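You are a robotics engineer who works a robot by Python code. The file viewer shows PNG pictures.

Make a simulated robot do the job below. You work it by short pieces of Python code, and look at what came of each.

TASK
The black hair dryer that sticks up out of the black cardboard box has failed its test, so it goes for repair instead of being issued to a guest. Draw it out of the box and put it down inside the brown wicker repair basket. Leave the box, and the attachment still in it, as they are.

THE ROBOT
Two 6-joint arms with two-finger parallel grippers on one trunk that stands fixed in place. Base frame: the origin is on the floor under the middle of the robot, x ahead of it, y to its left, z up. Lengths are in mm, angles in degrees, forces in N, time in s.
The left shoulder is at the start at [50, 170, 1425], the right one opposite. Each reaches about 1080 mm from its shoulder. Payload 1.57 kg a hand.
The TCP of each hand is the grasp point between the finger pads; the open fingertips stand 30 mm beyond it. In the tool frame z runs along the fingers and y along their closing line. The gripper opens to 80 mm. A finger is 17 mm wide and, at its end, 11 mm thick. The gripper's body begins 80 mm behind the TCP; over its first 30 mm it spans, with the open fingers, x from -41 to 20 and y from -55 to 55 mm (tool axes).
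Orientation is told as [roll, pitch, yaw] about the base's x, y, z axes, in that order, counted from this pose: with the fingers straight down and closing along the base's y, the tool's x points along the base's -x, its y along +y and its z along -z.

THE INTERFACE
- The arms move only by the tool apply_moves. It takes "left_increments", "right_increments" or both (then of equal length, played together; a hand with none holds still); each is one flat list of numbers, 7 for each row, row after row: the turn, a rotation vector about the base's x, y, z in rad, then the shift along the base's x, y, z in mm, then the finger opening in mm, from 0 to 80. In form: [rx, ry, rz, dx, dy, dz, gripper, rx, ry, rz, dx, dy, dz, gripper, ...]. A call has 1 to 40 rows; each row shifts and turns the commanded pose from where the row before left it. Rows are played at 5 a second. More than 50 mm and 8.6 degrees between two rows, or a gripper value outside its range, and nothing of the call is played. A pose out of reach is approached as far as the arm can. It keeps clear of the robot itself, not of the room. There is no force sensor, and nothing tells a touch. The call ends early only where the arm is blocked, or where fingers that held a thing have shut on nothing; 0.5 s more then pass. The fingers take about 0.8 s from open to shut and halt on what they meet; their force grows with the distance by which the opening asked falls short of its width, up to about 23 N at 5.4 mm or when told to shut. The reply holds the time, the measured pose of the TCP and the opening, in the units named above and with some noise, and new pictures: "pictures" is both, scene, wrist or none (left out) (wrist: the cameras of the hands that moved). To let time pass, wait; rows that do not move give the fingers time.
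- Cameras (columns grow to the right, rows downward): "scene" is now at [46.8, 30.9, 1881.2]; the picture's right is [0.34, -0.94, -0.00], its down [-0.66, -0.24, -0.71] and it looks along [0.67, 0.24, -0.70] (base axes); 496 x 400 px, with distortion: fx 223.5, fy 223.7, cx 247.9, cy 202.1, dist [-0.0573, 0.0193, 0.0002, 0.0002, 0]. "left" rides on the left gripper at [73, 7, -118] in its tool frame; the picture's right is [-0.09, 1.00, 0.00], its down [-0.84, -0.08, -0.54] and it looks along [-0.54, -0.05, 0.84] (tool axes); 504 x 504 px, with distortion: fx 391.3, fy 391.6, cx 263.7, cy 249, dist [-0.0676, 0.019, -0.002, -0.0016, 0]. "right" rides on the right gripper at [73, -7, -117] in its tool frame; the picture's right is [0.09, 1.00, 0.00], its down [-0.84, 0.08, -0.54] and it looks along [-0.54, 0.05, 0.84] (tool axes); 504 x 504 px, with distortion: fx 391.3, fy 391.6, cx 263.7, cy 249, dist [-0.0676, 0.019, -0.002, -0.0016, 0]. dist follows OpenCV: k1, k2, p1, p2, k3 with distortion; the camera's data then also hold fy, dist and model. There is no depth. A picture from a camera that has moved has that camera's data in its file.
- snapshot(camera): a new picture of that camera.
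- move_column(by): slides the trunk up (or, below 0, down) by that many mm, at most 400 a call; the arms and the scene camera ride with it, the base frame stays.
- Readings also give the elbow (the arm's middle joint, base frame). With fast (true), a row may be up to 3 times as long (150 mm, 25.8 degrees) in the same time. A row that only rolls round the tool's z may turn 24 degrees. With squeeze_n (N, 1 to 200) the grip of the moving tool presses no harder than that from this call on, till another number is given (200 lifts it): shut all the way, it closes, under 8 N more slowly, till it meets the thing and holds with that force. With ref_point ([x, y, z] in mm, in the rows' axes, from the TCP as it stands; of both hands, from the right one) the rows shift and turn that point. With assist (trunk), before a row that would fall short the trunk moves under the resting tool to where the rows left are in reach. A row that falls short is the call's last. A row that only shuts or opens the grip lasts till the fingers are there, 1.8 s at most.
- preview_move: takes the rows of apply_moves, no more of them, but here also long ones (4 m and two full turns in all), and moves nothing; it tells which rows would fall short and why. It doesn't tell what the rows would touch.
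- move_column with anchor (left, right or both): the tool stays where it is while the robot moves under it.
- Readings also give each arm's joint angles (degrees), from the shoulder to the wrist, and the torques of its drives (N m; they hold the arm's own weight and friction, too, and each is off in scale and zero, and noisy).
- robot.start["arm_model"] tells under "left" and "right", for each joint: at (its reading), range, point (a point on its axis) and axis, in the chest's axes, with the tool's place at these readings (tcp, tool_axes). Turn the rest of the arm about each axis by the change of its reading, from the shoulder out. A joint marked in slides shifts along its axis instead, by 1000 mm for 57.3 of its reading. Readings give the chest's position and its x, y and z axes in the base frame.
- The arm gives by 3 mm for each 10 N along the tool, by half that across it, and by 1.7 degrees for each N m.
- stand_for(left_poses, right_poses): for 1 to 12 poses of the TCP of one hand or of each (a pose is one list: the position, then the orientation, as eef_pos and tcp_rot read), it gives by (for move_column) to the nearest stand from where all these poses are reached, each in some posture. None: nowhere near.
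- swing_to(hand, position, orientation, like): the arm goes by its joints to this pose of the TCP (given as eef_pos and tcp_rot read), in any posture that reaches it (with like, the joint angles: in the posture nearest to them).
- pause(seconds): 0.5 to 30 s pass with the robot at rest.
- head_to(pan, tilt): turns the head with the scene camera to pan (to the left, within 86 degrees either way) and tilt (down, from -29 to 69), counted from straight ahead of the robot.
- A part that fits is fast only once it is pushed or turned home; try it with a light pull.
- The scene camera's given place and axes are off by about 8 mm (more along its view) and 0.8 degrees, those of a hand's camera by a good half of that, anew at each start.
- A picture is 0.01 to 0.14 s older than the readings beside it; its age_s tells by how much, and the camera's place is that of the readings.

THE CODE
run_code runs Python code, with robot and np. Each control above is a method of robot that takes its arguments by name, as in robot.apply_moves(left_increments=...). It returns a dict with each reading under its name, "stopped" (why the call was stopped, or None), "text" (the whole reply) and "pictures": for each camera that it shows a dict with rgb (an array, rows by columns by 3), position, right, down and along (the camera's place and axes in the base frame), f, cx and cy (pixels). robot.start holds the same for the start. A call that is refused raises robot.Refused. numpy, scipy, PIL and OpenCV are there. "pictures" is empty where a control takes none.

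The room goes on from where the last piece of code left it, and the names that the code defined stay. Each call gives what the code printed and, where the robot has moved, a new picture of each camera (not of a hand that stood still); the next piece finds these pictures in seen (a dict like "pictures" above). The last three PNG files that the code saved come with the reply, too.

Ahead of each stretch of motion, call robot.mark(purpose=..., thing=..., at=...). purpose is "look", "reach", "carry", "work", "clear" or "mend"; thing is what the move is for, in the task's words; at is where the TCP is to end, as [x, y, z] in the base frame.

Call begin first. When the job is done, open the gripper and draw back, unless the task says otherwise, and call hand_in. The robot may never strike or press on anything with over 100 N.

Request:
begin()

```text
The code runs in /workdir/runs/start0.
clock: 0.0
left_eef_pos: [793.7, 171.3, 1202.3]
left_tcp_rot: [-0.1, -0.1, 0.0]
left_width: 80.3
left_joint angles: [0.0, 0.0, 8.8, 10.7, 0.0, -89.8, 0.0]
left_joint torques: [0.05, 0.0, -0.3, -0.06, -0.01, -0.02, -0.02]
left_elbow: [693.7, 169.4, 1422.9]
right_eef_pos: [655.1, 4.5, 1202.8]
right_tcp_rot: [0.0, 0.1, 0.1]
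right_width: 79.8
right_joint angles: [-16.1, 0.0, 6.4, 6.7, 0.0, -90.0, 16.1]
right_joint torques: [0.01, 0.03, 0.4, 0.09, 0.01, 0.0, 0.01]
right_elbow: [557.6, -22.1, 1425.6]
trunk travel left (down, up): [-930.0, 40.0]
chest position: [3.0, 0.1, 1424.2]
chest axes: [[1.0, 0.0, -0.0016], [0.0, 1.0, -0.0003], [0.0016, 0.0003, 1.0]]
head pan, tilt: [20.0, 44.5]
at 0 s; pictures: scene, right, left
```

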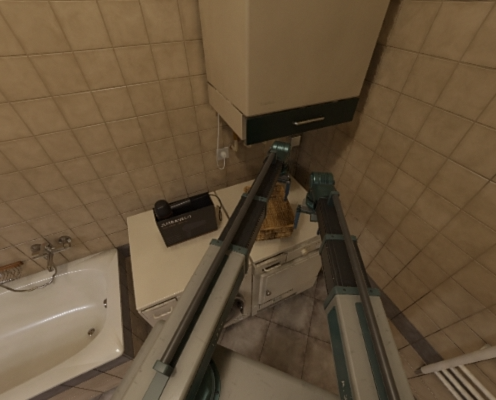

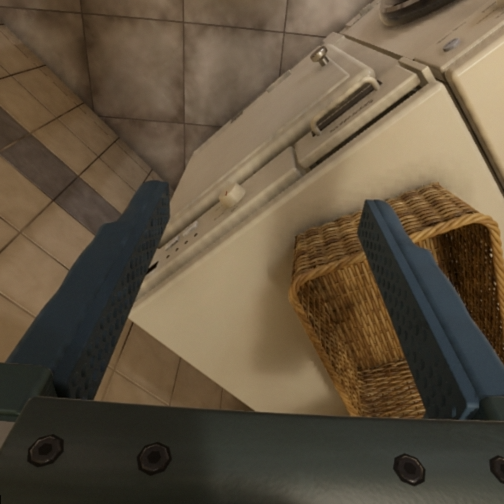

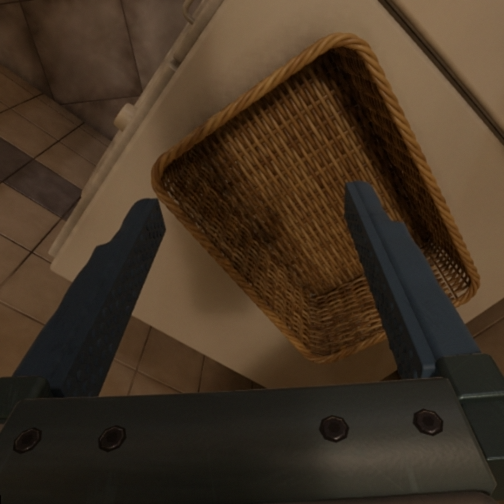

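```python
import cv2, pprint
from PIL import Image
s=robot.start
for k,v in s.items():
    if k!='pictures': print(k, v)
for k,p in s['pictures'].items():
    print(k,{a:b for a,b in p.items() if a!='rgb'})
def crop(p,x0,y0,x1,y1,sc,name,gain=1.0):
    im=p['rgb'][y0:y1,x0:x1].astype(np.float32)/255
    im=np.clip(im**(1/gain),0,1)
    im=cv2.resize(im,None,fx=sc,fy=sc,interpolation=cv2.INTER_CUBIC)
    Image.fromarray((np.clip(im,0,1)*255).astype(np.uint8)).save(name)
crop(s['pictures']['scene'],130,130,330,290,5,'a.png',1.5)
```

```text
stopped None
text clock: 0.0
left_eef_pos: [793.7, 171.3, 1202.3]
left_tcp_rot: [-0.1, -0.1, 0.0]
left_width: 80.3
left_joint angles: [0.0, 0.0, 8.8, 10.7, 0.0, -89.8, 0.0]
left_joint torques: [0.05, 0.0, -0.3, -0.06, -0.01, -0.02, -0.02]
left_elbow: [693.7, 169.4, 1422.9]
right_eef_pos: [655.1, 4.5, 1202.8]
right_tcp_rot: [0.0, 0.1, 0.1]
right_width: 79.8
right_joint angles: [-16.1, 0.0, 6.4, 6.7, 0.0, -90.0, 16.1]
right_joint torques: [0.01, 0.03, 0.4, 0.09, 0.01, 0.0, 0.01]
right_elbow: [557.6, -22.1, 1425.6]
trunk travel left (down, up): [-930.0, 40.0]
chest position: [3.0, 0.1, 1424.2]
chest axes: [[1.0, 0.0, -0.0016], [0.0, 1.0, -0.0003], [0.0016, 0.0003, 1.0]]
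head pan, tilt: [20.0, 44.5]
clock 0.0
left_eef_pos [793.7, 171.3, 1202.3]
left_tcp_rot [-0.1, -0.1, 0.0]
left_width 80.3
left_joint angles [0.0, 0.0, 8.8, 10.7, 0.0, -89.8, 0.0]
left_joint torques [0.05, 0.0, -0.3, -0.06, -0.01, -0.02, -0.02]
left_elbow [693.7, 169.4, 1422.9]
right_eef_pos [655.1, 4.5, 1202.8]
right_tcp_rot [0.0, 0.1, 0.1]
right_width 79.8
right_joint angles [-16.1, 0.0, 6.4, 6.7, 0.0, -90.0, 16.1]
right_joint torques [0.01, 0.03, 0.4, 0.09, 0.01, 0.0, 0.01]
right_elbow [557.6, -22.1, 1425.6]
trunk travel left (down, up) [-930.0, 40.0]
chest position [3.0, 0.1, 1424.2]
chest axes [[1.0, 0.0, -0.0016], [0.0, 1.0, -0.0003], [0.0016, 0.0003, 1.0]]
head pan, tilt [20.0, 44.5]
arm_model {'left': {'at': [0.0, 0.0, 8.84, 10.71, 0.01, -89.83, -0.01], 'range': [[-107.0, 107.0], [0.0, 0.0], [0.0, 14.0], [0.0, 14.0], [-164.0, 164.0], [-115.0, 115.0], [-172.0, 172.0]], 'point': [[47.9, 169.6, -109.2], [47.8, 169.6, 0.8], [482.1, 169.7, 1.5], [689.0, 169.7, 1.9], [689.0, 169.7, 1.9], [789.0, 169.7, 2.0], [789.3, 169.7, -63.0]], 'axis': [[-0.0016, -0.0003, 1.0], [0.0, 0.0, 0.0], [1.0, 0.0001, 0.0016], [1.0, 0.0001, 0.0016], [-1.0, -0.0001, -0.0016], [0.0001, -1.0, -0.0002], [-0.0045, -0.0002, 1.0]], 'slides': [False, False, True, True, False, False, False], 'tcp': [790.0, 169.7, -218.0], 'tool_axes': [[-1.0, 0.0001, -0.0045], [0.0001, 1.0, 0.0002], [0.0045, 0.0002, -1.0]]}, 'right': {'at': [-16.14, 0.01, 6.37, 6.66, -0.01, -89.97, 16.14], 'range': [[-107.0, 107.0], [0.0, 0.0], [0.0, 14.0], [0.0, 14.0], [-164.0, 164.0], [-115.0, 115.0], [-172.0, 172.0]], 'point': [[47.9, -170.4, -109.2], [47.8, -170.4, 0.8], [423.4, -61.6, 1.4], [554.3, -23.7, 1.6], [554.3, -23.7, 1.6], [650.4, 4.1, 1.8], [650.5, 4.1, -63.2]], 'axis': [[0.0016, 0.0003, -1.0], [0.0, 0.0, 0.0], [0.9606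, 0.2781, 0.0016], [0.9606, 0.2781, 0.0016], [0.9606, 0.2781, 0.0016], [0.2781, -0.9606, 0.0004], [0.0022, 0.0002, -1.0]], 'slides': [False, False, True, True, False, False, False], 'tcp': [650.9, 4.1, -218.2], 'tool_axes': [[-1.0, 0.0, -0.0022], [0.0, 1.0, 0.0002], [0.0022, 0.0002, -1.0]]}}
scene {'position': array([  46.8,   30.9, 1881.2]), 'right': array([ 3.415e-01, -9.399e-01, -3.000e-04]), 'down': array([-0.6604, -0.2397, -0.7116]), 'along': array([ 0.6688,  0.2432, -0.7025]), 'f': 223.5, 'cx': 247.9, 'cy': 202.1, 'fy': 223.7, 'dist': array([-0.0573,  0.0193,  0.0002,  0.0002,  0.    ]), 'model': 'radial', 'age_s': 0.051}
right {'position': array([ 582.1,   -2.6, 1319.7]), 'right': array([-0.0913,  0.9958,  0.    ]), 'down': array([0.8372, 0.0768, 0.5414]), 'along': array([ 0.5392,  0.0494, -0.8407]), 'f': 391.3, 'cx': 263.7, 'cy': 249.0, 'fy': 391.6, 'dist': array([-0.0676,  0.019 , -0.002 , -0.0016,  0.    ]), 'model': 'radial', 'age_s': 0.049}
left {'position': array([ 721.2,  178.1, 1320.5]), 'right': array([0.0928, 0.9956, 0.0015]), 'down': array([ 0.8351, -0.0787,  0.5444]), 'along': array([ 0.5422, -0.0493, -0.8387]), 'f': 391.3, 'cx': 263.7, 'cy': 249.0, 'fy': 391.6, 'dist': array([-0.0676,  0.019 , -0.002 , -0.0016,  0.    ]), 'model': 'radial', 'age_s': 0.042}
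at 0 s; pictures: a.png
```

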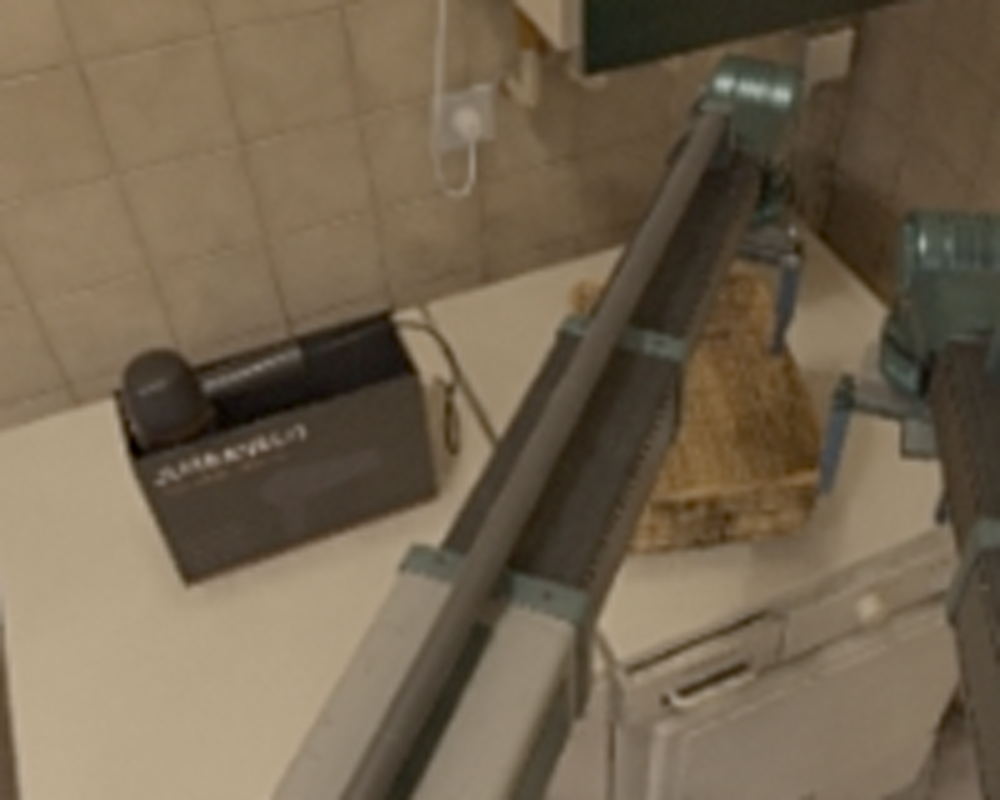

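```python
def ray(p,u,v):
    K=np.array([[p['f'],0,p['cx']],[0,p['fy'],p['cy']],[0,0,1]])
    n=cv2.undistortPoints(np.array([[[u,v]]],float),K,np.array(p['dist']))[0,0]
    d=np.array(p['right'])*n[0]+np.array(p['down'])*n[1]+np.array(p['along'])
    return np.array(p['position']),d/np.linalg.norm(d)
def onz(p,u,v,z):
    o,d=ray(p,u,v); return o+d*(z-o[2])/d[2]
def tri(*obs):
    A=np.zeros((3,3));b=np.zeros(3);R=[]
    for p,u,v in obs:
        o,d=ray(p,u,v);M=np.eye(3)-np.outer(d,d);A+=M;b+=M@o;R.append((o,M))
    x=np.linalg.solve(A,b)
    return x.round(1),[round(float(np.linalg.norm(M@(x-o))),1) for o,M in R]
def proj(p,X):
    X=np.atleast_2d(np.array(X,float))-p['position']
    c=np.stack([X@p['right'],X@p['down'],X@p['along']],1)
    K=np.array([[p['f'],0,p['cx']],[0,p['fy'],p['cy']],[0,0,1]])
    return cv2.projectPoints(c,np.zeros(3),np.zeros(3),K,np.array(p['dist']))[0][:,0]
def avg(cam,n=6):
    ps=[robot.snapshot(camera=cam)['pictures'][cam] for i in range(n)]
    p=dict(ps[-1]);p['rgb']=np.mean([q['rgb'] for q in ps],0)
    for k in ['position','right','down','along']: p[k]=np.mean([q[k] for q in ps],0)
    return p
S0=avg('scene');L0=avg('left',3);R0=avg('right',3)
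print(tri((L0,51,267),(R0,130,317)))
print(tri((L0,154,170),(R0,291,288)))
print(tri((L0,123,118),(R0,231,197),(S0,304,251)))
crop(S0,140,180,240,260,10,'a.png',1.8)
crop(S0,0,0,496,400,2.5,'b.png',1.3)
for uv in [(168,246),(217.5,229),(127,217),(138,310),(290,176)]:
    print(uv,onz(S0,*uv,850))
```

```text
(array([1035.5, -178.8,  844. ]), [3.7, 3.7])
(array([855.1,  57. , 964.9]), [4.8, 4.8])
(array([844.8, -30.5, 762.1]), [1.4, 3.3, 2.9])
(168, 246) [553.99565692 684.9703841  850.        ]
(217.5, 229) [756.82772907 478.88694589 850.        ]
(127, 217) [ 646.4458419  1052.84650183  850.        ]
(138, 310) [213.67120736 616.33765196 850.        ]
(290, 176) [1396.49922704  186.95643983  850.        ]
at 0 s; pictures: a.png, b.png
```

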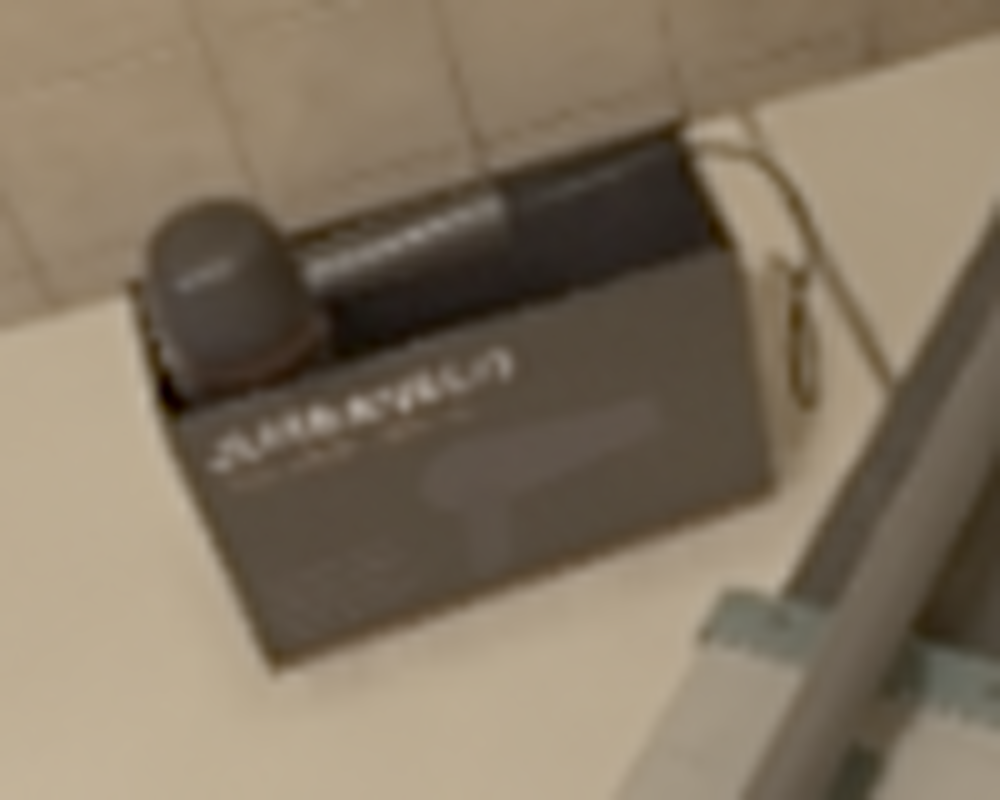

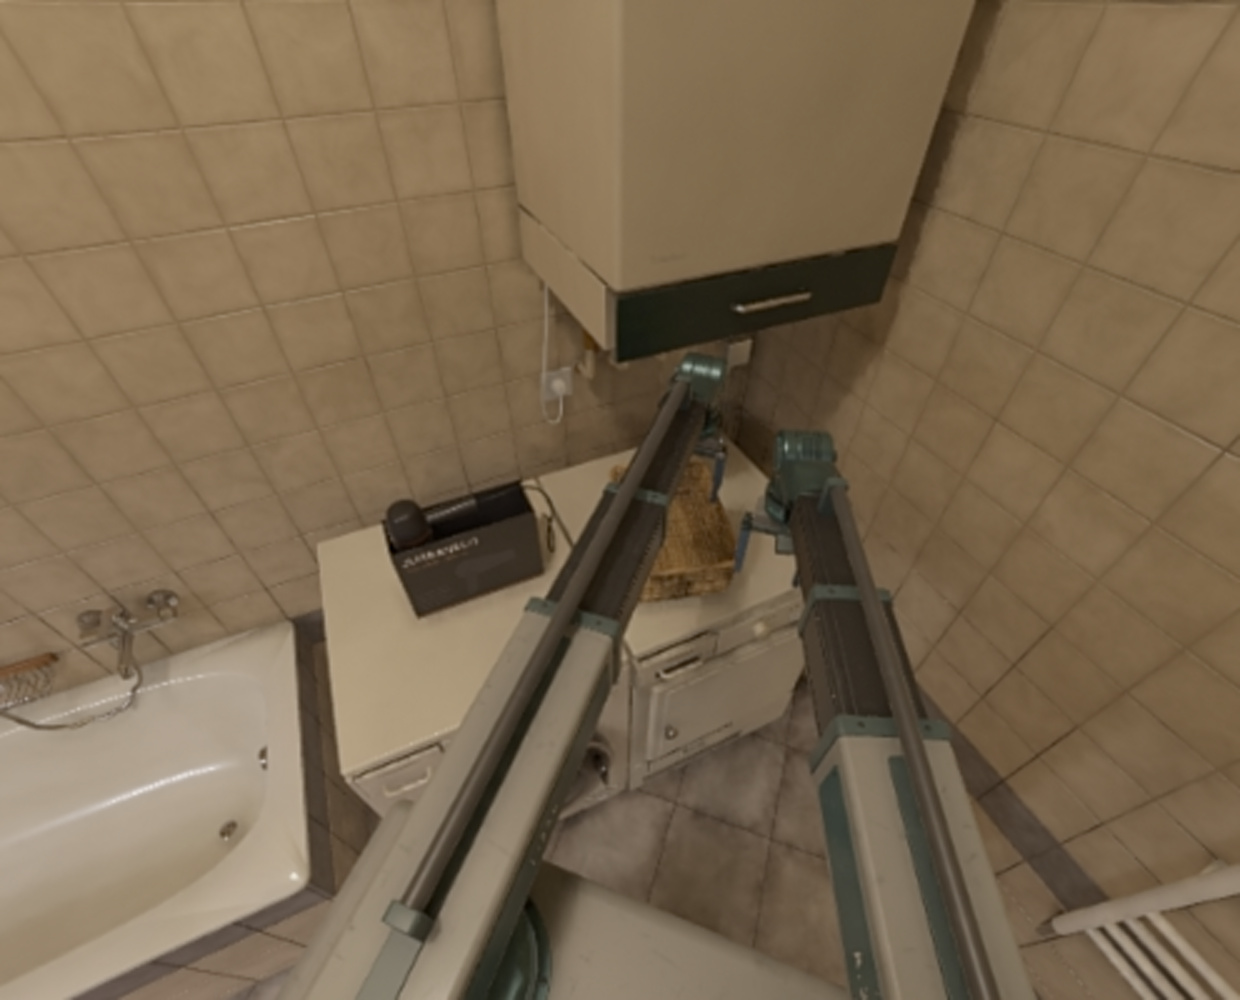

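```python
def onplane(p,u,v,P,n):
    o,d=ray(p,u,v); return o+d*((np.array(P)-o)@n)/(d@n)
A=onz(S0,167,246.5,850);B=onz(S0,217,228.5,850)
e=(B-A)/np.linalg.norm(B-A);n=np.array([-e[1],e[0],0]);print(A,B,e,n)
for uv in [(157,221),(213.2,204.2)]: print('top',onplane(S0,*uv,A,n))
zt=onplane(S0,157,221,A,n)[2]
for uv in [(152.3,208),(208,191.8)]: print('topback',onz(S0,*uv,zt),(onz(S0,*uv,zt)-A)@n)
for uv in [(161,203),(171,206),(190,201),(209,194),(216,195.5),(219.5,206),(220,220.5)]: print('dryer',uv,onplane(S0,*uv,A+n*48,n))
W0=onz(S0,127,217,850);W1=onz(S0,290,176,850);we=(W1-W0)/np.linalg.norm(W1-W0);wn=np.array([-we[1],we[0],0])
print(we,wn)
for off in [0,30,60]:
    b=onplane(S0,208.5,102.5,W0+wn*off,wn);print('boiler back',b)
    print(' front',onz(S0,247,145,b[2]),onz(S0,352,120,b[2]))
for uv in [(154,170),(347,33),(480,287),(316,362)]: print('rim',onz(L0,*uv,965))
crop(L0,0,0,504,504,2,'a.png',1.4)
crop(R0,0,0,504,504,2,'b.png',1.2)
```

```text
[549.24594858 688.30534274 850.        ] [759.20053543 483.2609113  850.        ] [ 0.715423   -0.69869158  0.        ] [0.69869158 0.715423   0.        ]
top [ 553.52045656  684.13080161 1062.41740093]
top [ 759.14981594  483.31044462 1052.39191112]
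topback [ 618.49218706  760.8460038  1062.41740093] 100.27902148865682
topback [ 827.1526477   547.40200491 1062.41740093] 93.36558263987345
dryer (161, 203) [ 618.82526323  687.44643618 1123.19181359]
dryer (171, 206) [ 647.10653287  659.82657353 1084.8988264 ]
dryer (190, 201) [ 716.42079426  592.13334743 1078.80283583]
dryer (209, 194) [ 790.82569281  519.46853763 1086.15749822]
dryer (216, 195.5) [ 816.8703789   494.03295209 1060.64362615]
dryer (219.5, 206) [825.39228159 485.71034901 974.45086667]
dryer (220, 220.5) [819.35375717 491.60765197 852.79724659]
[ 0.65473876 -0.75585525  0.        ] [0.75585525 0.65473876 0.        ]
boiler back [1038.9914781   599.67693817 1463.22700163]
 front [ 719.07156286  278.73812159 1463.22700163] [1078.65838566  -77.32646362 1463.22700163]
boiler back [1065.51230765  614.88008853 1452.05477239]
 front [ 737.04107773  285.36272251 1452.05477239] [1106.2394937   -80.21930805 1452.05477239]
boiler back [1092.03313719  630.08323889 1440.88254315]
 front [ 755.01059261  291.98732343 1440.88254315] [1133.82060175  -83.11215248 1440.88254315]
rim [851.01822374  60.53746546 965.        ]
rim [750.01316871 243.92863452 965.        ]
rim [1028.94046867  407.87133259  965.        ]
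rim [1138.3590121   210.58721486  965.        ]
at 0 s; pictures: a.png, b.png
```

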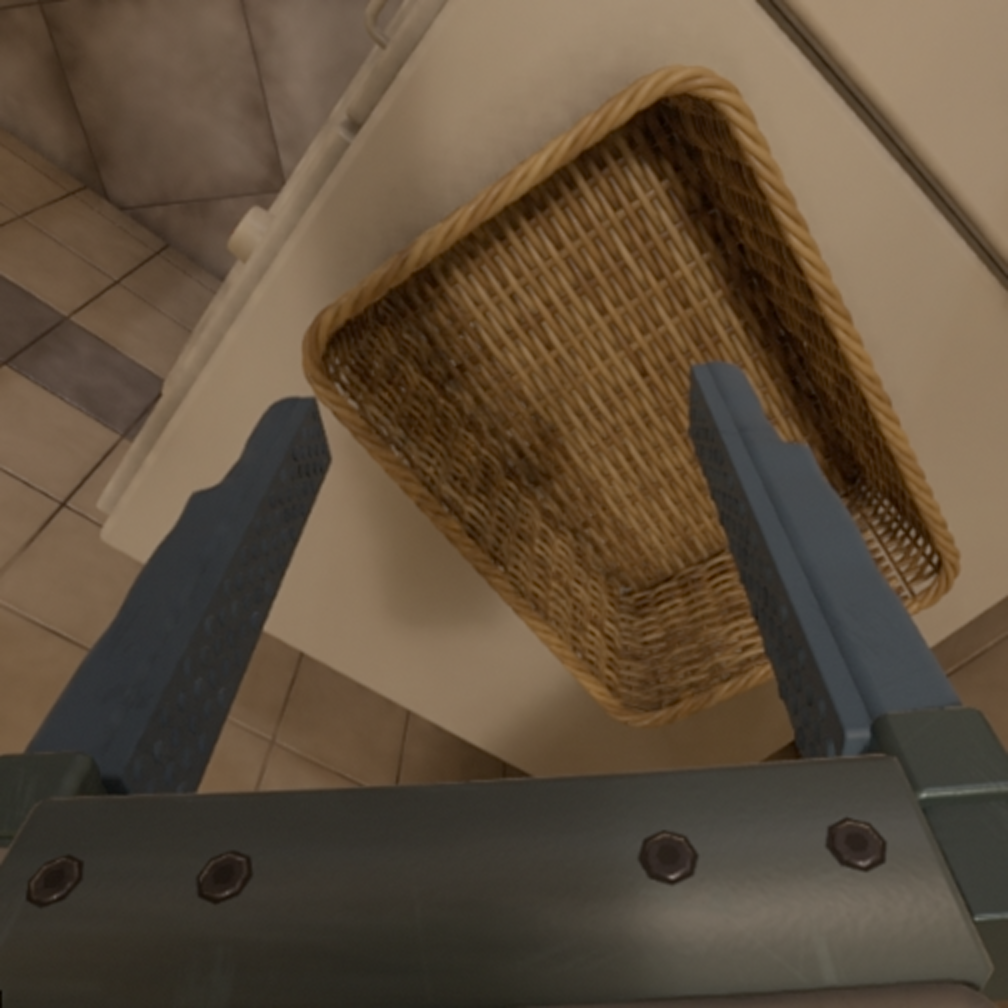

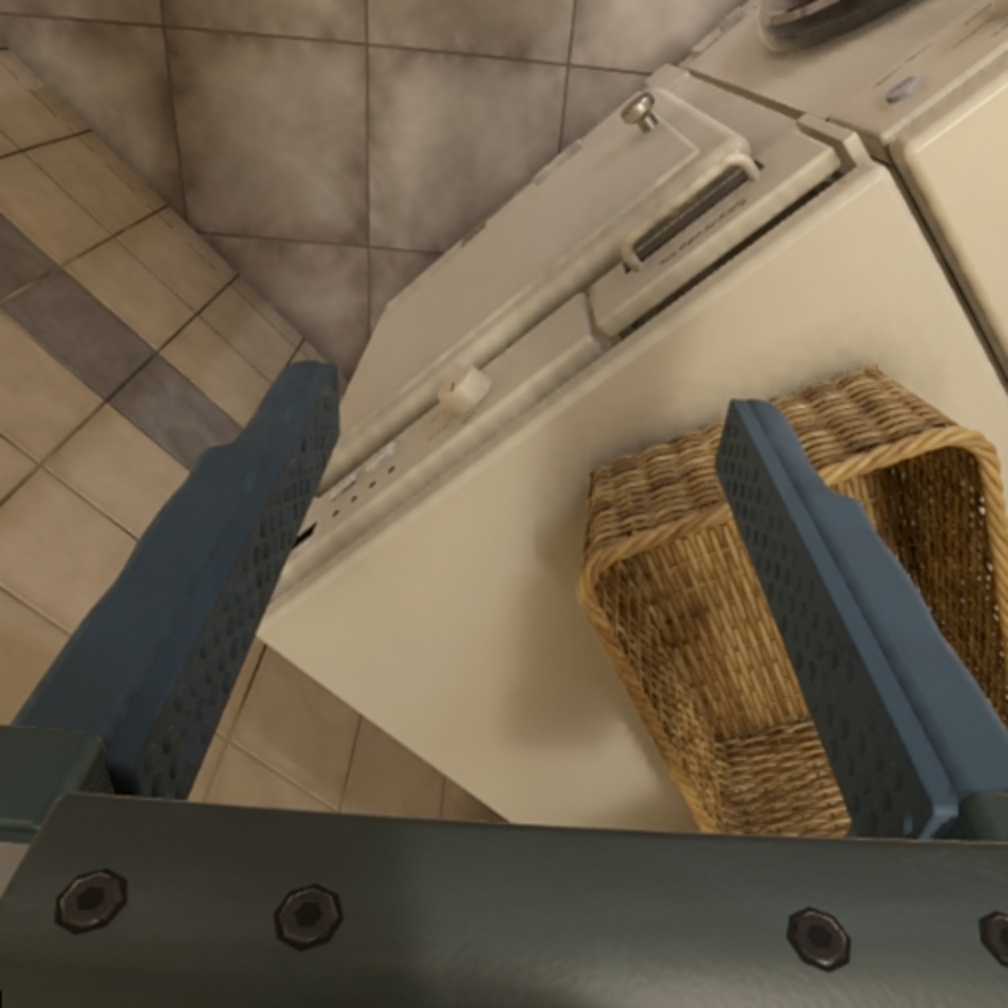

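```python
from scipy.spatial.transform import Rotation as Rot, Slerp
R00=np.diag([-1.,1,-1])
def Rof(rpy): return Rot.from_euler('xyz',rpy,degrees=True).as_matrix()@R00
def rpyof(R): return Rot.from_matrix(R@R00.T).as_euler('xyz',degrees=True)
print(robot.preview_move(left_increments=[0,0,0,-150,0,0,80, 0,0,0,0,0,-30,80, 0,0,0,0,0,-100,80])['text'])
def Rgr(a,n=n,side=1):
    a=np.radians(a);z=np.sin(a)*n+np.array([0,0,-np.cos(a)]);x=side*np.array([n[1],-n[0],0]);return np.stack([x,np.cross(z,x),z],1)
print(rpyof(Rgr(55)))
print(robot.stand_for(left_poses=[[682,626,1080,*rpyof(Rgr(55))]])['text'])
print(robot.preview_move(left_increments=[0,0,0,-150,0,0,80, 0,0,0,0,0,-30,80, 0,0,0,0,0,-100,80],right_increments=[0,0,0,0,0,0,80, 0,0,0,0,0,-30,80, 0,0,0,0,0,-100,80])['text'])
```

```text
left hand would fall short: row 2, 3 (row 2: the arm can't take that pose from this posture; short by 30.0 mm and 0.0 degrees; no clear posture reaches the last pose from here; with assist the robot looks for a place from which the rows are in reach)
[-5.50000000e+01  1.27222187e-14  1.35677876e+02]
by: None
left hand would fall short: row 2, 3 (row 2: the arm can't take that pose from this posture; short by 30.0 mm and 0.0 degrees; no clear posture reaches the last pose from here; with assist the robot looks for a place from which the rows are in reach)
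right hand would fall short: row 2, 3 (row 2: the arm can't take that pose from this posture; short by 30.0 mm and 0.0 degrees; no clear posture reaches the last pose from here; with assist the robot looks for a place from which the rows are in reach)
at 0 s; pictures: scene
```

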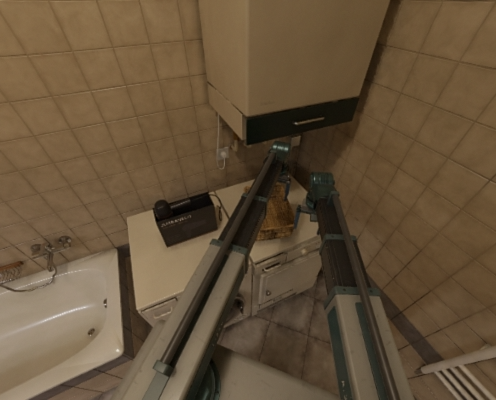

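```python
LT=220.
last=robot.start
def pose(r=None,h='left'):
    r=r or last
    return np.array(r[h+'_eef_pos'],float),Rof(r[h+'_tcp_rot'])
def wrist(r=None):
    p,R=pose(r);return p-LT*R[:,2]
def rows_from(poses,grips):
    out=[]
    for i in range(1,len(poses)):
        (p0,Ra),(p1,Rb)=poses[i-1],poses[i]
        out+=list(Rot.from_matrix(Rb@Ra.T).as_rotvec())+list(p1-p0)+[grips if np.isscalar(grips) else grips[i]]
    a=np.array(out).reshape(-1,7)
    print('rows',len(a),'max step',np.linalg.norm(a[:,3:6],axis=1).max().round(1),np.degrees(np.linalg.norm(a[:,:3],axis=1).max()).round(1))
    return [float(x) for x in out]
def ease(N): 
    t=np.linspace(0,1,N+1);return t*t*(3-2*t)
def bez(P,t):
    P=[np.array(p,float) for p in P]
    while len(P)>1:P=[(1-t)*a+t*b for a,b in zip(P[:-1],P[1:])]
    return P[0]
def plan(Wxy,R1,N):
    p,R=pose();w=wrist();sl=Slerp([0,1],Rot.from_matrix([R,R1]))
    P=[w]+[np.array([q[0],q[1],w[2]]) for q in Wxy]
    return [(bez(P,t)+LT*sl(t).as_matrix()[:,2],sl(t).as_matrix()) for t in ease(N)]
def show(r):
    print({k:r[k] for k in ['stopped','clock','left_eef_pos','left_tcp_rot','left_width','left_joint angles','left_joint torques','right_eef_pos','chest position']})
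ps=plan([(560,170),(535,400)],Rgr(42),16)
rows=rows_from(ps,80)
print(ps[-1][0])
pv=robot.preview_move(left_increments=rows)['text'];print(pv)
if 'fall short' not in pv:
    robot.mark(purpose='reach',thing='black hair dryer',at=[float(x) for x in ps[-1][0]])
    last=robot.apply_moves(left_increments=rows);show(last)
```

```text
rows 16 max step 45.6 12.9
[ 637.85350299  505.31651396 1258.80746824]
every row is in reach
Traceback (most recent call last):
  File "code5", line 35, in <module>
    last=robot.apply_moves(left_increments=rows);show(last)
Refused: row 4 steps farther than a row can; nothing moved
at 0 s; pictures: scene
```

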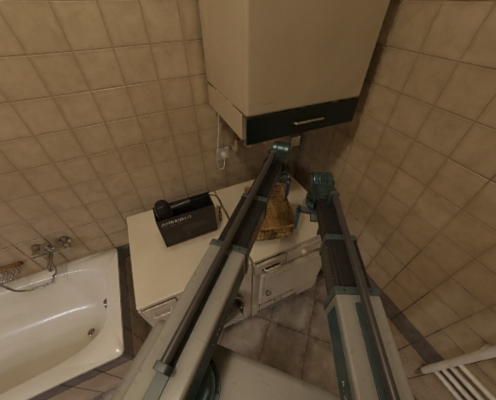

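```python
def ease(N,k=3):
    v=np.minimum(np.minimum(np.arange(1,N+1),np.arange(N,0,-1))/k,1.);return np.r_[0,np.cumsum(v)/v.sum()].clip(0,1)
ps=plan([(560,170),(535,400)],Rgr(42),19)
rows=rows_from(ps,80)
robot.mark(purpose='reach',thing='black hair dryer',at=[float(x) for x in ps[-1][0]])
last=robot.apply_moves(left_increments=rows);show(last)
S1=avg('scene');L1=avg('left',4)
crop(L1,0,0,504,504,2,'a.png',1.7)
crop(S1,130,110,330,270,5,'b.png',1.5)
```

```text
rows 19 max step 36.7 8.2
{'stopped': None, 'clock': 4.2, 'left_eef_pos': [640.3, 504.0, 1259.1], 'left_tcp_rot': [-41.7, 0.2, 135.7], 'left_width': 80.3, 'left_joint angles': [25.2, 0.0, 3.1, 4.7, -17.3, -51.4, 116.7], 'left_joint torques': [-0.66, 0.0, -0.19, -0.06, -0.27, 0.57, 0.05], 'right_eef_pos': [655.2, 4.9, 1203.1], 'chest position': [1.0, 0.7, 1424.1]}
at 4 s; pictures: scene, left, a.png, b.png
```

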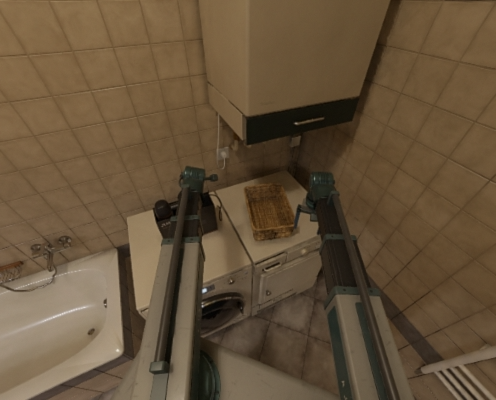

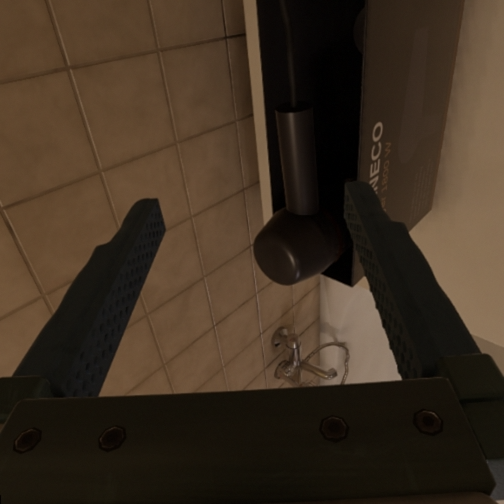

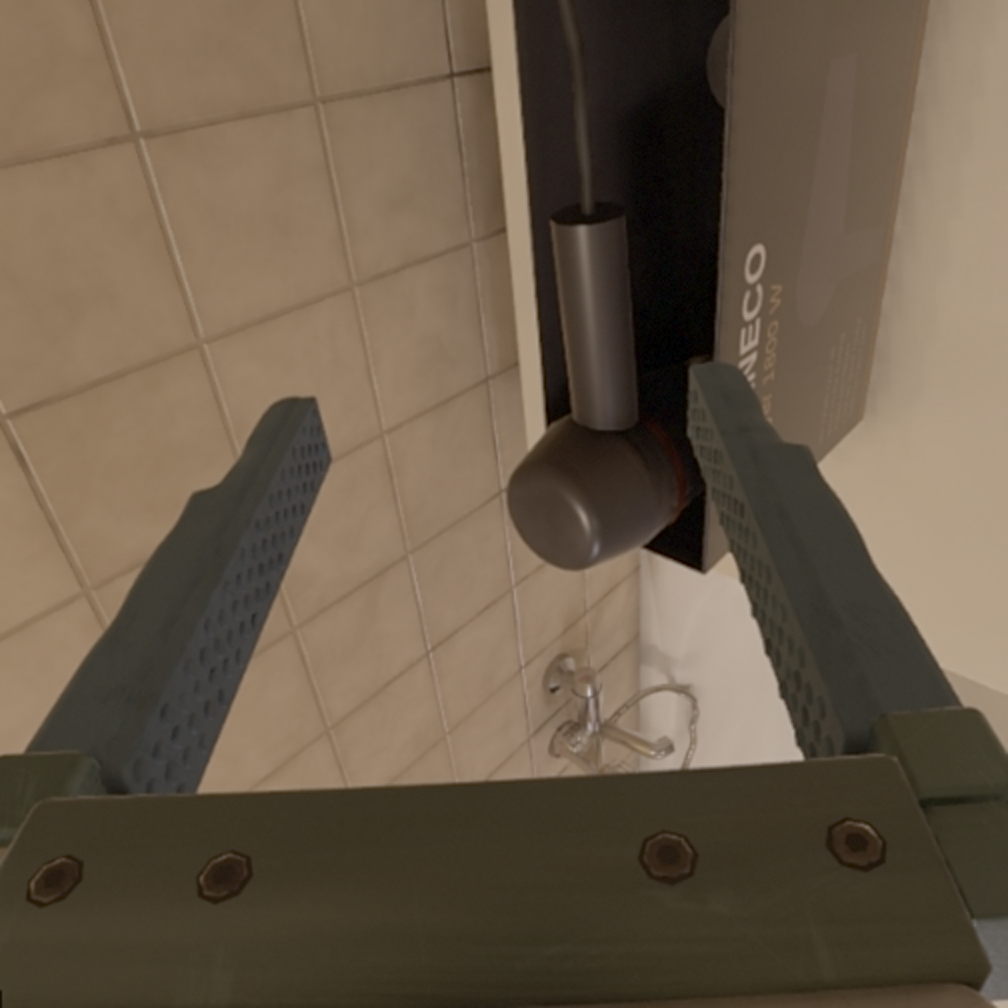

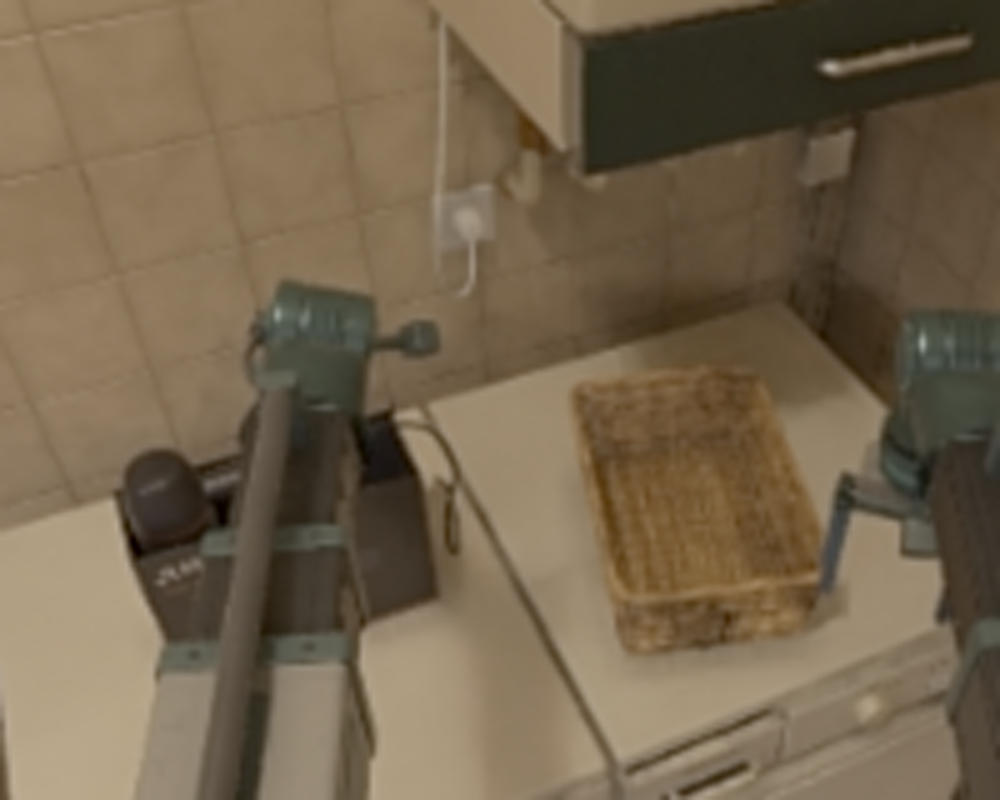

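```python
print('cam in scene',proj(S1,L1['position']))
print('handle end',tri((L1,294,106),(S0,190,201)))
print('cap',tri((L1,276,254),(S0,160.3,203.3)))
print('box top FL',tri((L1,352.5,286),(S0,157,221)))
print('box bot FL',tri((L1,432,210),(S0,167,246.5)))
print('tap',tri((L1,280,337),(S0,65,241.5)))
# basket
for a,b in [((154,170),(294.5,225)),((350,36),(253,229.5)),((479,287),(245,187)),((316,361),(281,184))]:
    print('rim',tri((L0,*a),(S1,*b)))
print('base',tri((R0,296,236),(S1,291,236.5)),tri((R0,438,183),(S1,255,240.5)))
crop(L1,220,0,420,300,3.4,'a.png',2.6)
```

```text
cam in scene [[211.3128033  178.38018854]]
handle end (array([ 726.5,  602.7, 1069.3]), [3.3, 3.3])
cap (array([ 633.1,  709.4, 1100.5]), [0.2, 0.2])
box top FL (array([ 558.9,  691.7, 1055.3]), [1.5, 1.5])
box bot FL (array([555. , 697.3, 838.9]), [1.6, 1.6])
tap (array([ 415.7, 1437.9,  711.2]), [5.4, 5.4])
rim (array([855.6,  56.8, 949.7]), [1.5, 1.5])
rim (array([754.1, 255.3, 942.6]), [4.6, 4.6])
rim (array([1027.9,  406.3,  970.9]), [3.7, 3.7])
rim (array([1181.7,  213.4,  930.3]), [3.2, 3.2])
base (array([859. ,  65.7, 842.7]), [4.1, 4.1]) (array([766.3, 250.5, 833.6]), [0.8, 0.8])
at 4 s; pictures: a.png
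```

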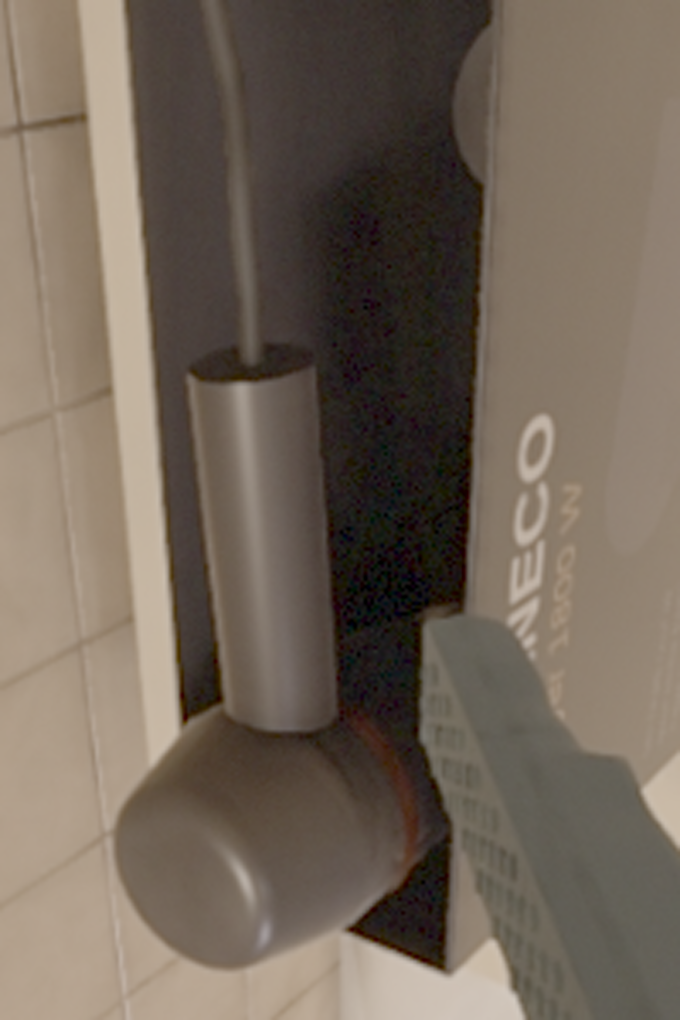

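```python
robot.mark(purpose='reach',thing='black hair dryer',at=[640,504,1139])
last=robot.move_column(by=-120);show(last)
S2=avg('scene');L2=avg('left',4);R2=avg('right',3)
crop(L2,0,0,504,504,2,'a.png',1.9)
crop(S2,130,110,330,270,5,'b.png',1.5)
crop(R2,0,0,504,504,2,'c.png',1.2)
```

```text
{'stopped': None, 'clock': 5.9, 'left_eef_pos': [637.9, 503.6, 1138.2], 'left_tcp_rot': [-42.0, -0.2, 135.7], 'left_width': 80.3, 'left_joint angles': [25.1, 0.0, 3.1, 4.7, -17.5, -51.3, 116.8], 'left_joint torques': [-0.38, 0.0, -0.13, 0.18, -0.29, 0.76, 0.05], 'right_eef_pos': [655.5, 4.9, 1081.8], 'chest position': [1.9, 0.3, 1303.4]}
at 6 s; pictures: scene, right, left, a.png, b.png, c.png
```

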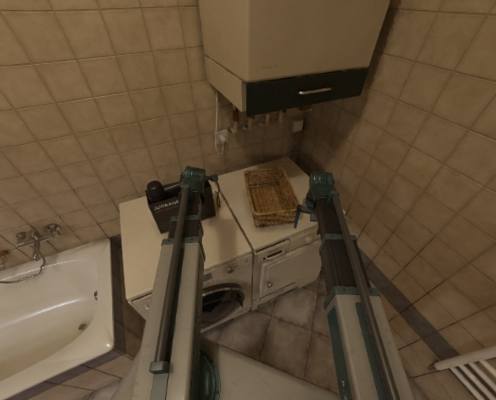

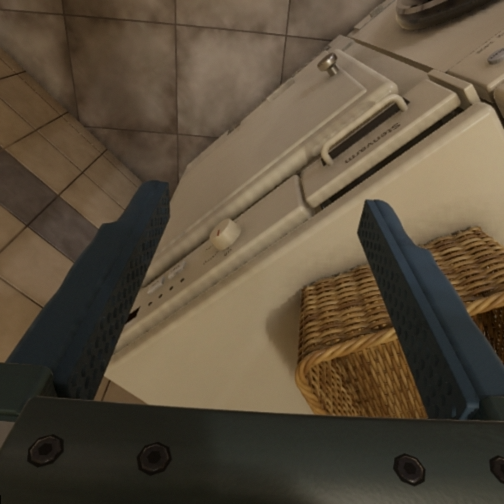

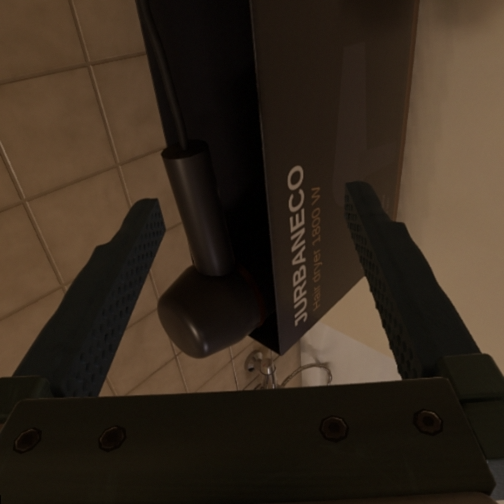

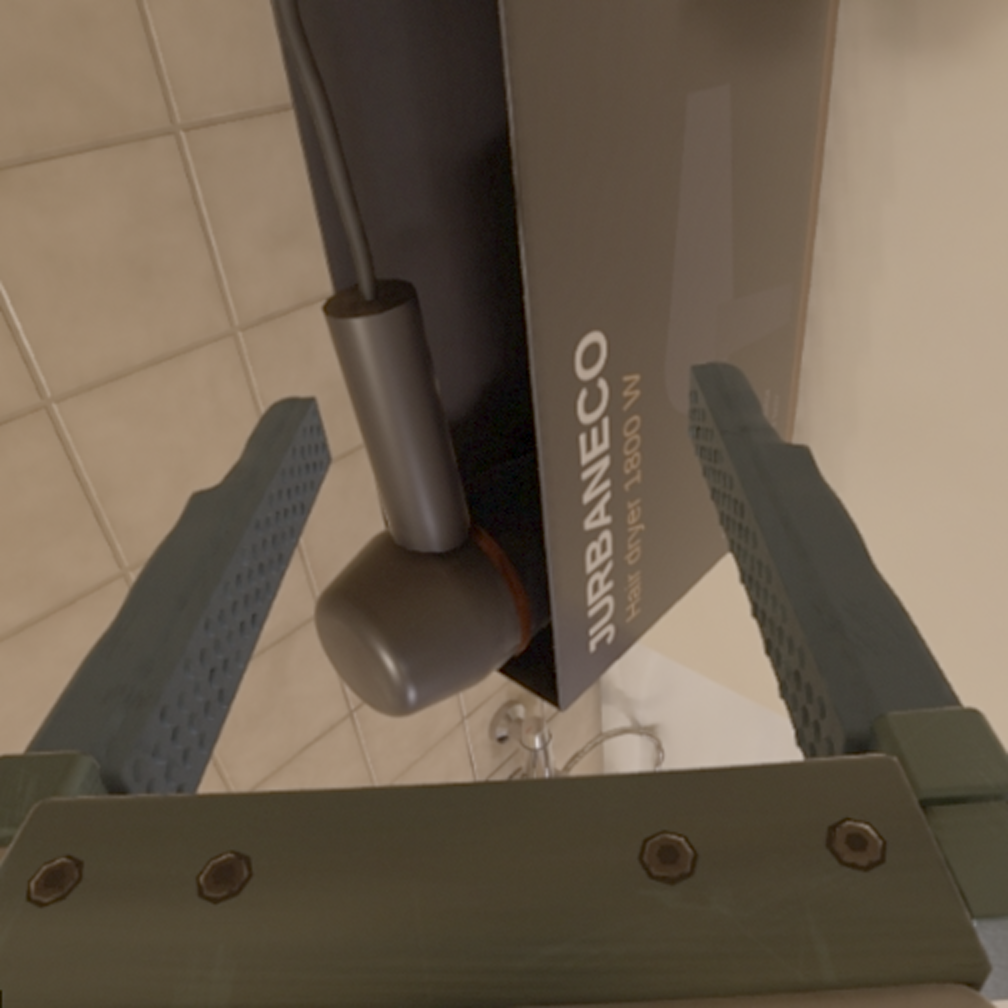

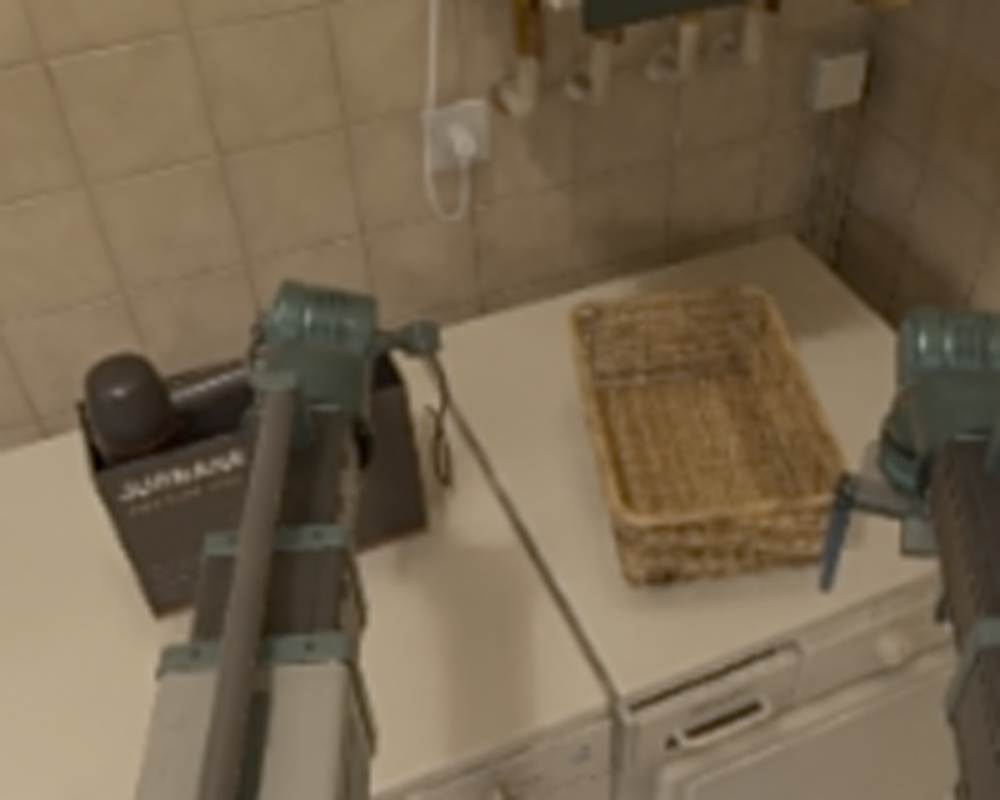

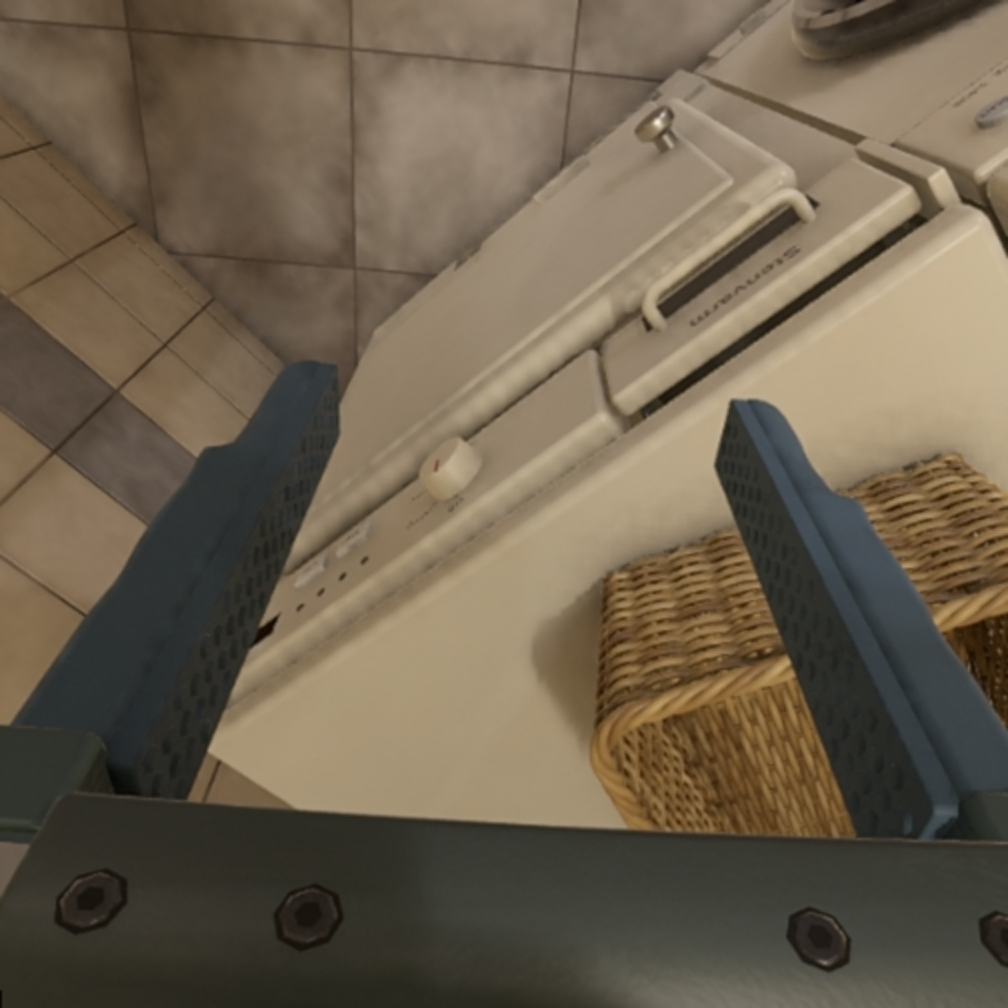

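```python
def h(u,v): return ((u+.5)/2-.5,(v+.5)/2-.5)
def t12(a,b): return tri((L1,*h(*a)),(L2,*h(*b)))
FL=t12((705,573),(560,710));print('FL',FL);O=FL[0].copy();O[2]=0
def loc(X): X=np.array(X)-O;return np.array([X@e,X@n,X[2]]).round(1)
for nm,a,b in [('hend',(588,213),(369,298)),('O',(754,243),(592,330)),('W',(777,285),(631,375)),('pic',(857,53),(728,85)),('junction',(605,414),(428,531)),('cap',(552,512),(360,655))]:
    x=t12(a,b);print(nm,x,loc(x[0]))
def plane(p,a,b):
    o,d1=ray(p,*h(*a));_,d2=ray(p,*h(*b));m=np.cross(d1,d2);m/=np.linalg.norm(m);return o,m
def line_at(pl,s):
    Am=[m for o,m in pl]+[e];bm=[m@o for o,m in pl]+[e@O+s];return np.linalg.lstsq(np.array(Am),np.array(bm),rcond=None)[0]
rim=[plane(L1,(731,0),(705,573)),plane(L2,(501,0),(559,709))]
for s_ in (0,100,200): print('rim',loc(line_at(rim,s_)))
# handle cylinder
pls=[plane(L1,(551,222),(572,410)),plane(L1,(626,214),(638,410)),plane(L2,(324,312),(386,520)),plane(L2,(415,292),(469,510))]
for s_ in (100,140,180):
    Am=[np.r_[m,sg] for (o,m),sg in zip(pls,[1,-1,1,-1])]+[np.r_[e,0]];bm=[m@o for o,m in pls]+[e@O+s_]
    x=np.linalg.lstsq(np.array(Am),np.array(bm),rcond=None)[0];print('handle',loc(x[:3]),x.round(1),(np.array(Am)@x-bm).round(1))
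print('boiler',tri((S1,246.3,144.5),(S2,246.5,116)),tri((S1,352,120),(S2,361.5,95.5)),tri((S1,208.5,102.5),(S2,206.5,80)))
print('switch',tri((S1,295.5,141),(S2,297.5,126)),'socket',tri((S1,223,153.5),(S2,221.5,138)))
print('table corner',tri((R0,*h(258,636)),(R2,*h(209,750))),tri((R0,*h(884,168)),(R2,*h(980,212))))
print('basket',tri((R0,*h(876,367)),(R2,*h(955,454))),tri((R0,*h(592,472)),(R2,*h(606,574))),tri((R0,*h(590,580)),(R2,*h(604,745))))
crop(S2,190,160,240,215,16,'a.png',1.5)
```

```text
FL (array([ 557.5,  703.3, 1046.9]), [0.9, 0.9])
hend (array([ 728.6,  608.7, 1067.3]), [0.3, 0.3]) [ 188.5   51.9 1067.3]
O (array([ 677.6,  587.9, 1009.9]), [0.1, 0.1]) [ 166.6    1.4 1009.9]
W (array([657.5, 601.3, 992.6]), [0.4, 0.4]) [142.8  -3.1 992.6]
pic (array([722.3, 531.9, 933.1]), [0.3, 0.3]) [237.7  -7.5 933.1]
junction (array([ 656.4,  678.2, 1062.4]), [0.0, 0.0]) [  88.3   51.1 1062.4]
cap (array([ 631.6,  702.3, 1107.8]), [0.4, 0.4]) [  53.7   51.1 1107.8]
rim [   0.    -3.7 1052.2]
rim [ 100.    -3.4 1049.7]
rim [ 200.    -3.  1047.2]
handle [ 100.    53.9 1059.4] [ 666.7  672.  1059.4   16.8] [ 0.1 -0.1 -0.1  0.1  0. ]
handle [ 140.    52.9 1063.1] [ 694.6  643.3 1063.1   16.5] [-0.1  0.1  0.1 -0.1 -0. ]
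handle [ 180.    51.8 1066.8] [ 722.4  614.6 1066.8   16.2] [-0.2  0.3  0.2 -0.3 -0. ]
boiler (array([ 818.5,  318.6, 1403.1]), [0.8, 0.8]) (array([1239.7,  -97. , 1397.9]), [3.4, 3.4]) (array([1206.4,  694.7, 1392.9]), [1.7, 1.7])
switch (array([1618. ,  215.9, 1019.1]), [1.4, 1.4]) socket (array([1274.4,  666.9, 1013.5]), [0.4, 0.4])
table corner (array([1061. , -191.6,  824. ]), [0.4, 0.4]) (array([644.2, 223. , 816.7]), [1.3, 1.3])
basket (array([770.6, 256.6, 823.6]), [0.7, 0.7]) (array([875.8,  73.2, 818.1]), [0.9, 0.9]) (array([868.1,  60.5, 957.5]), [0.0, 0.0])
at 6 s; pictures: a.png
```

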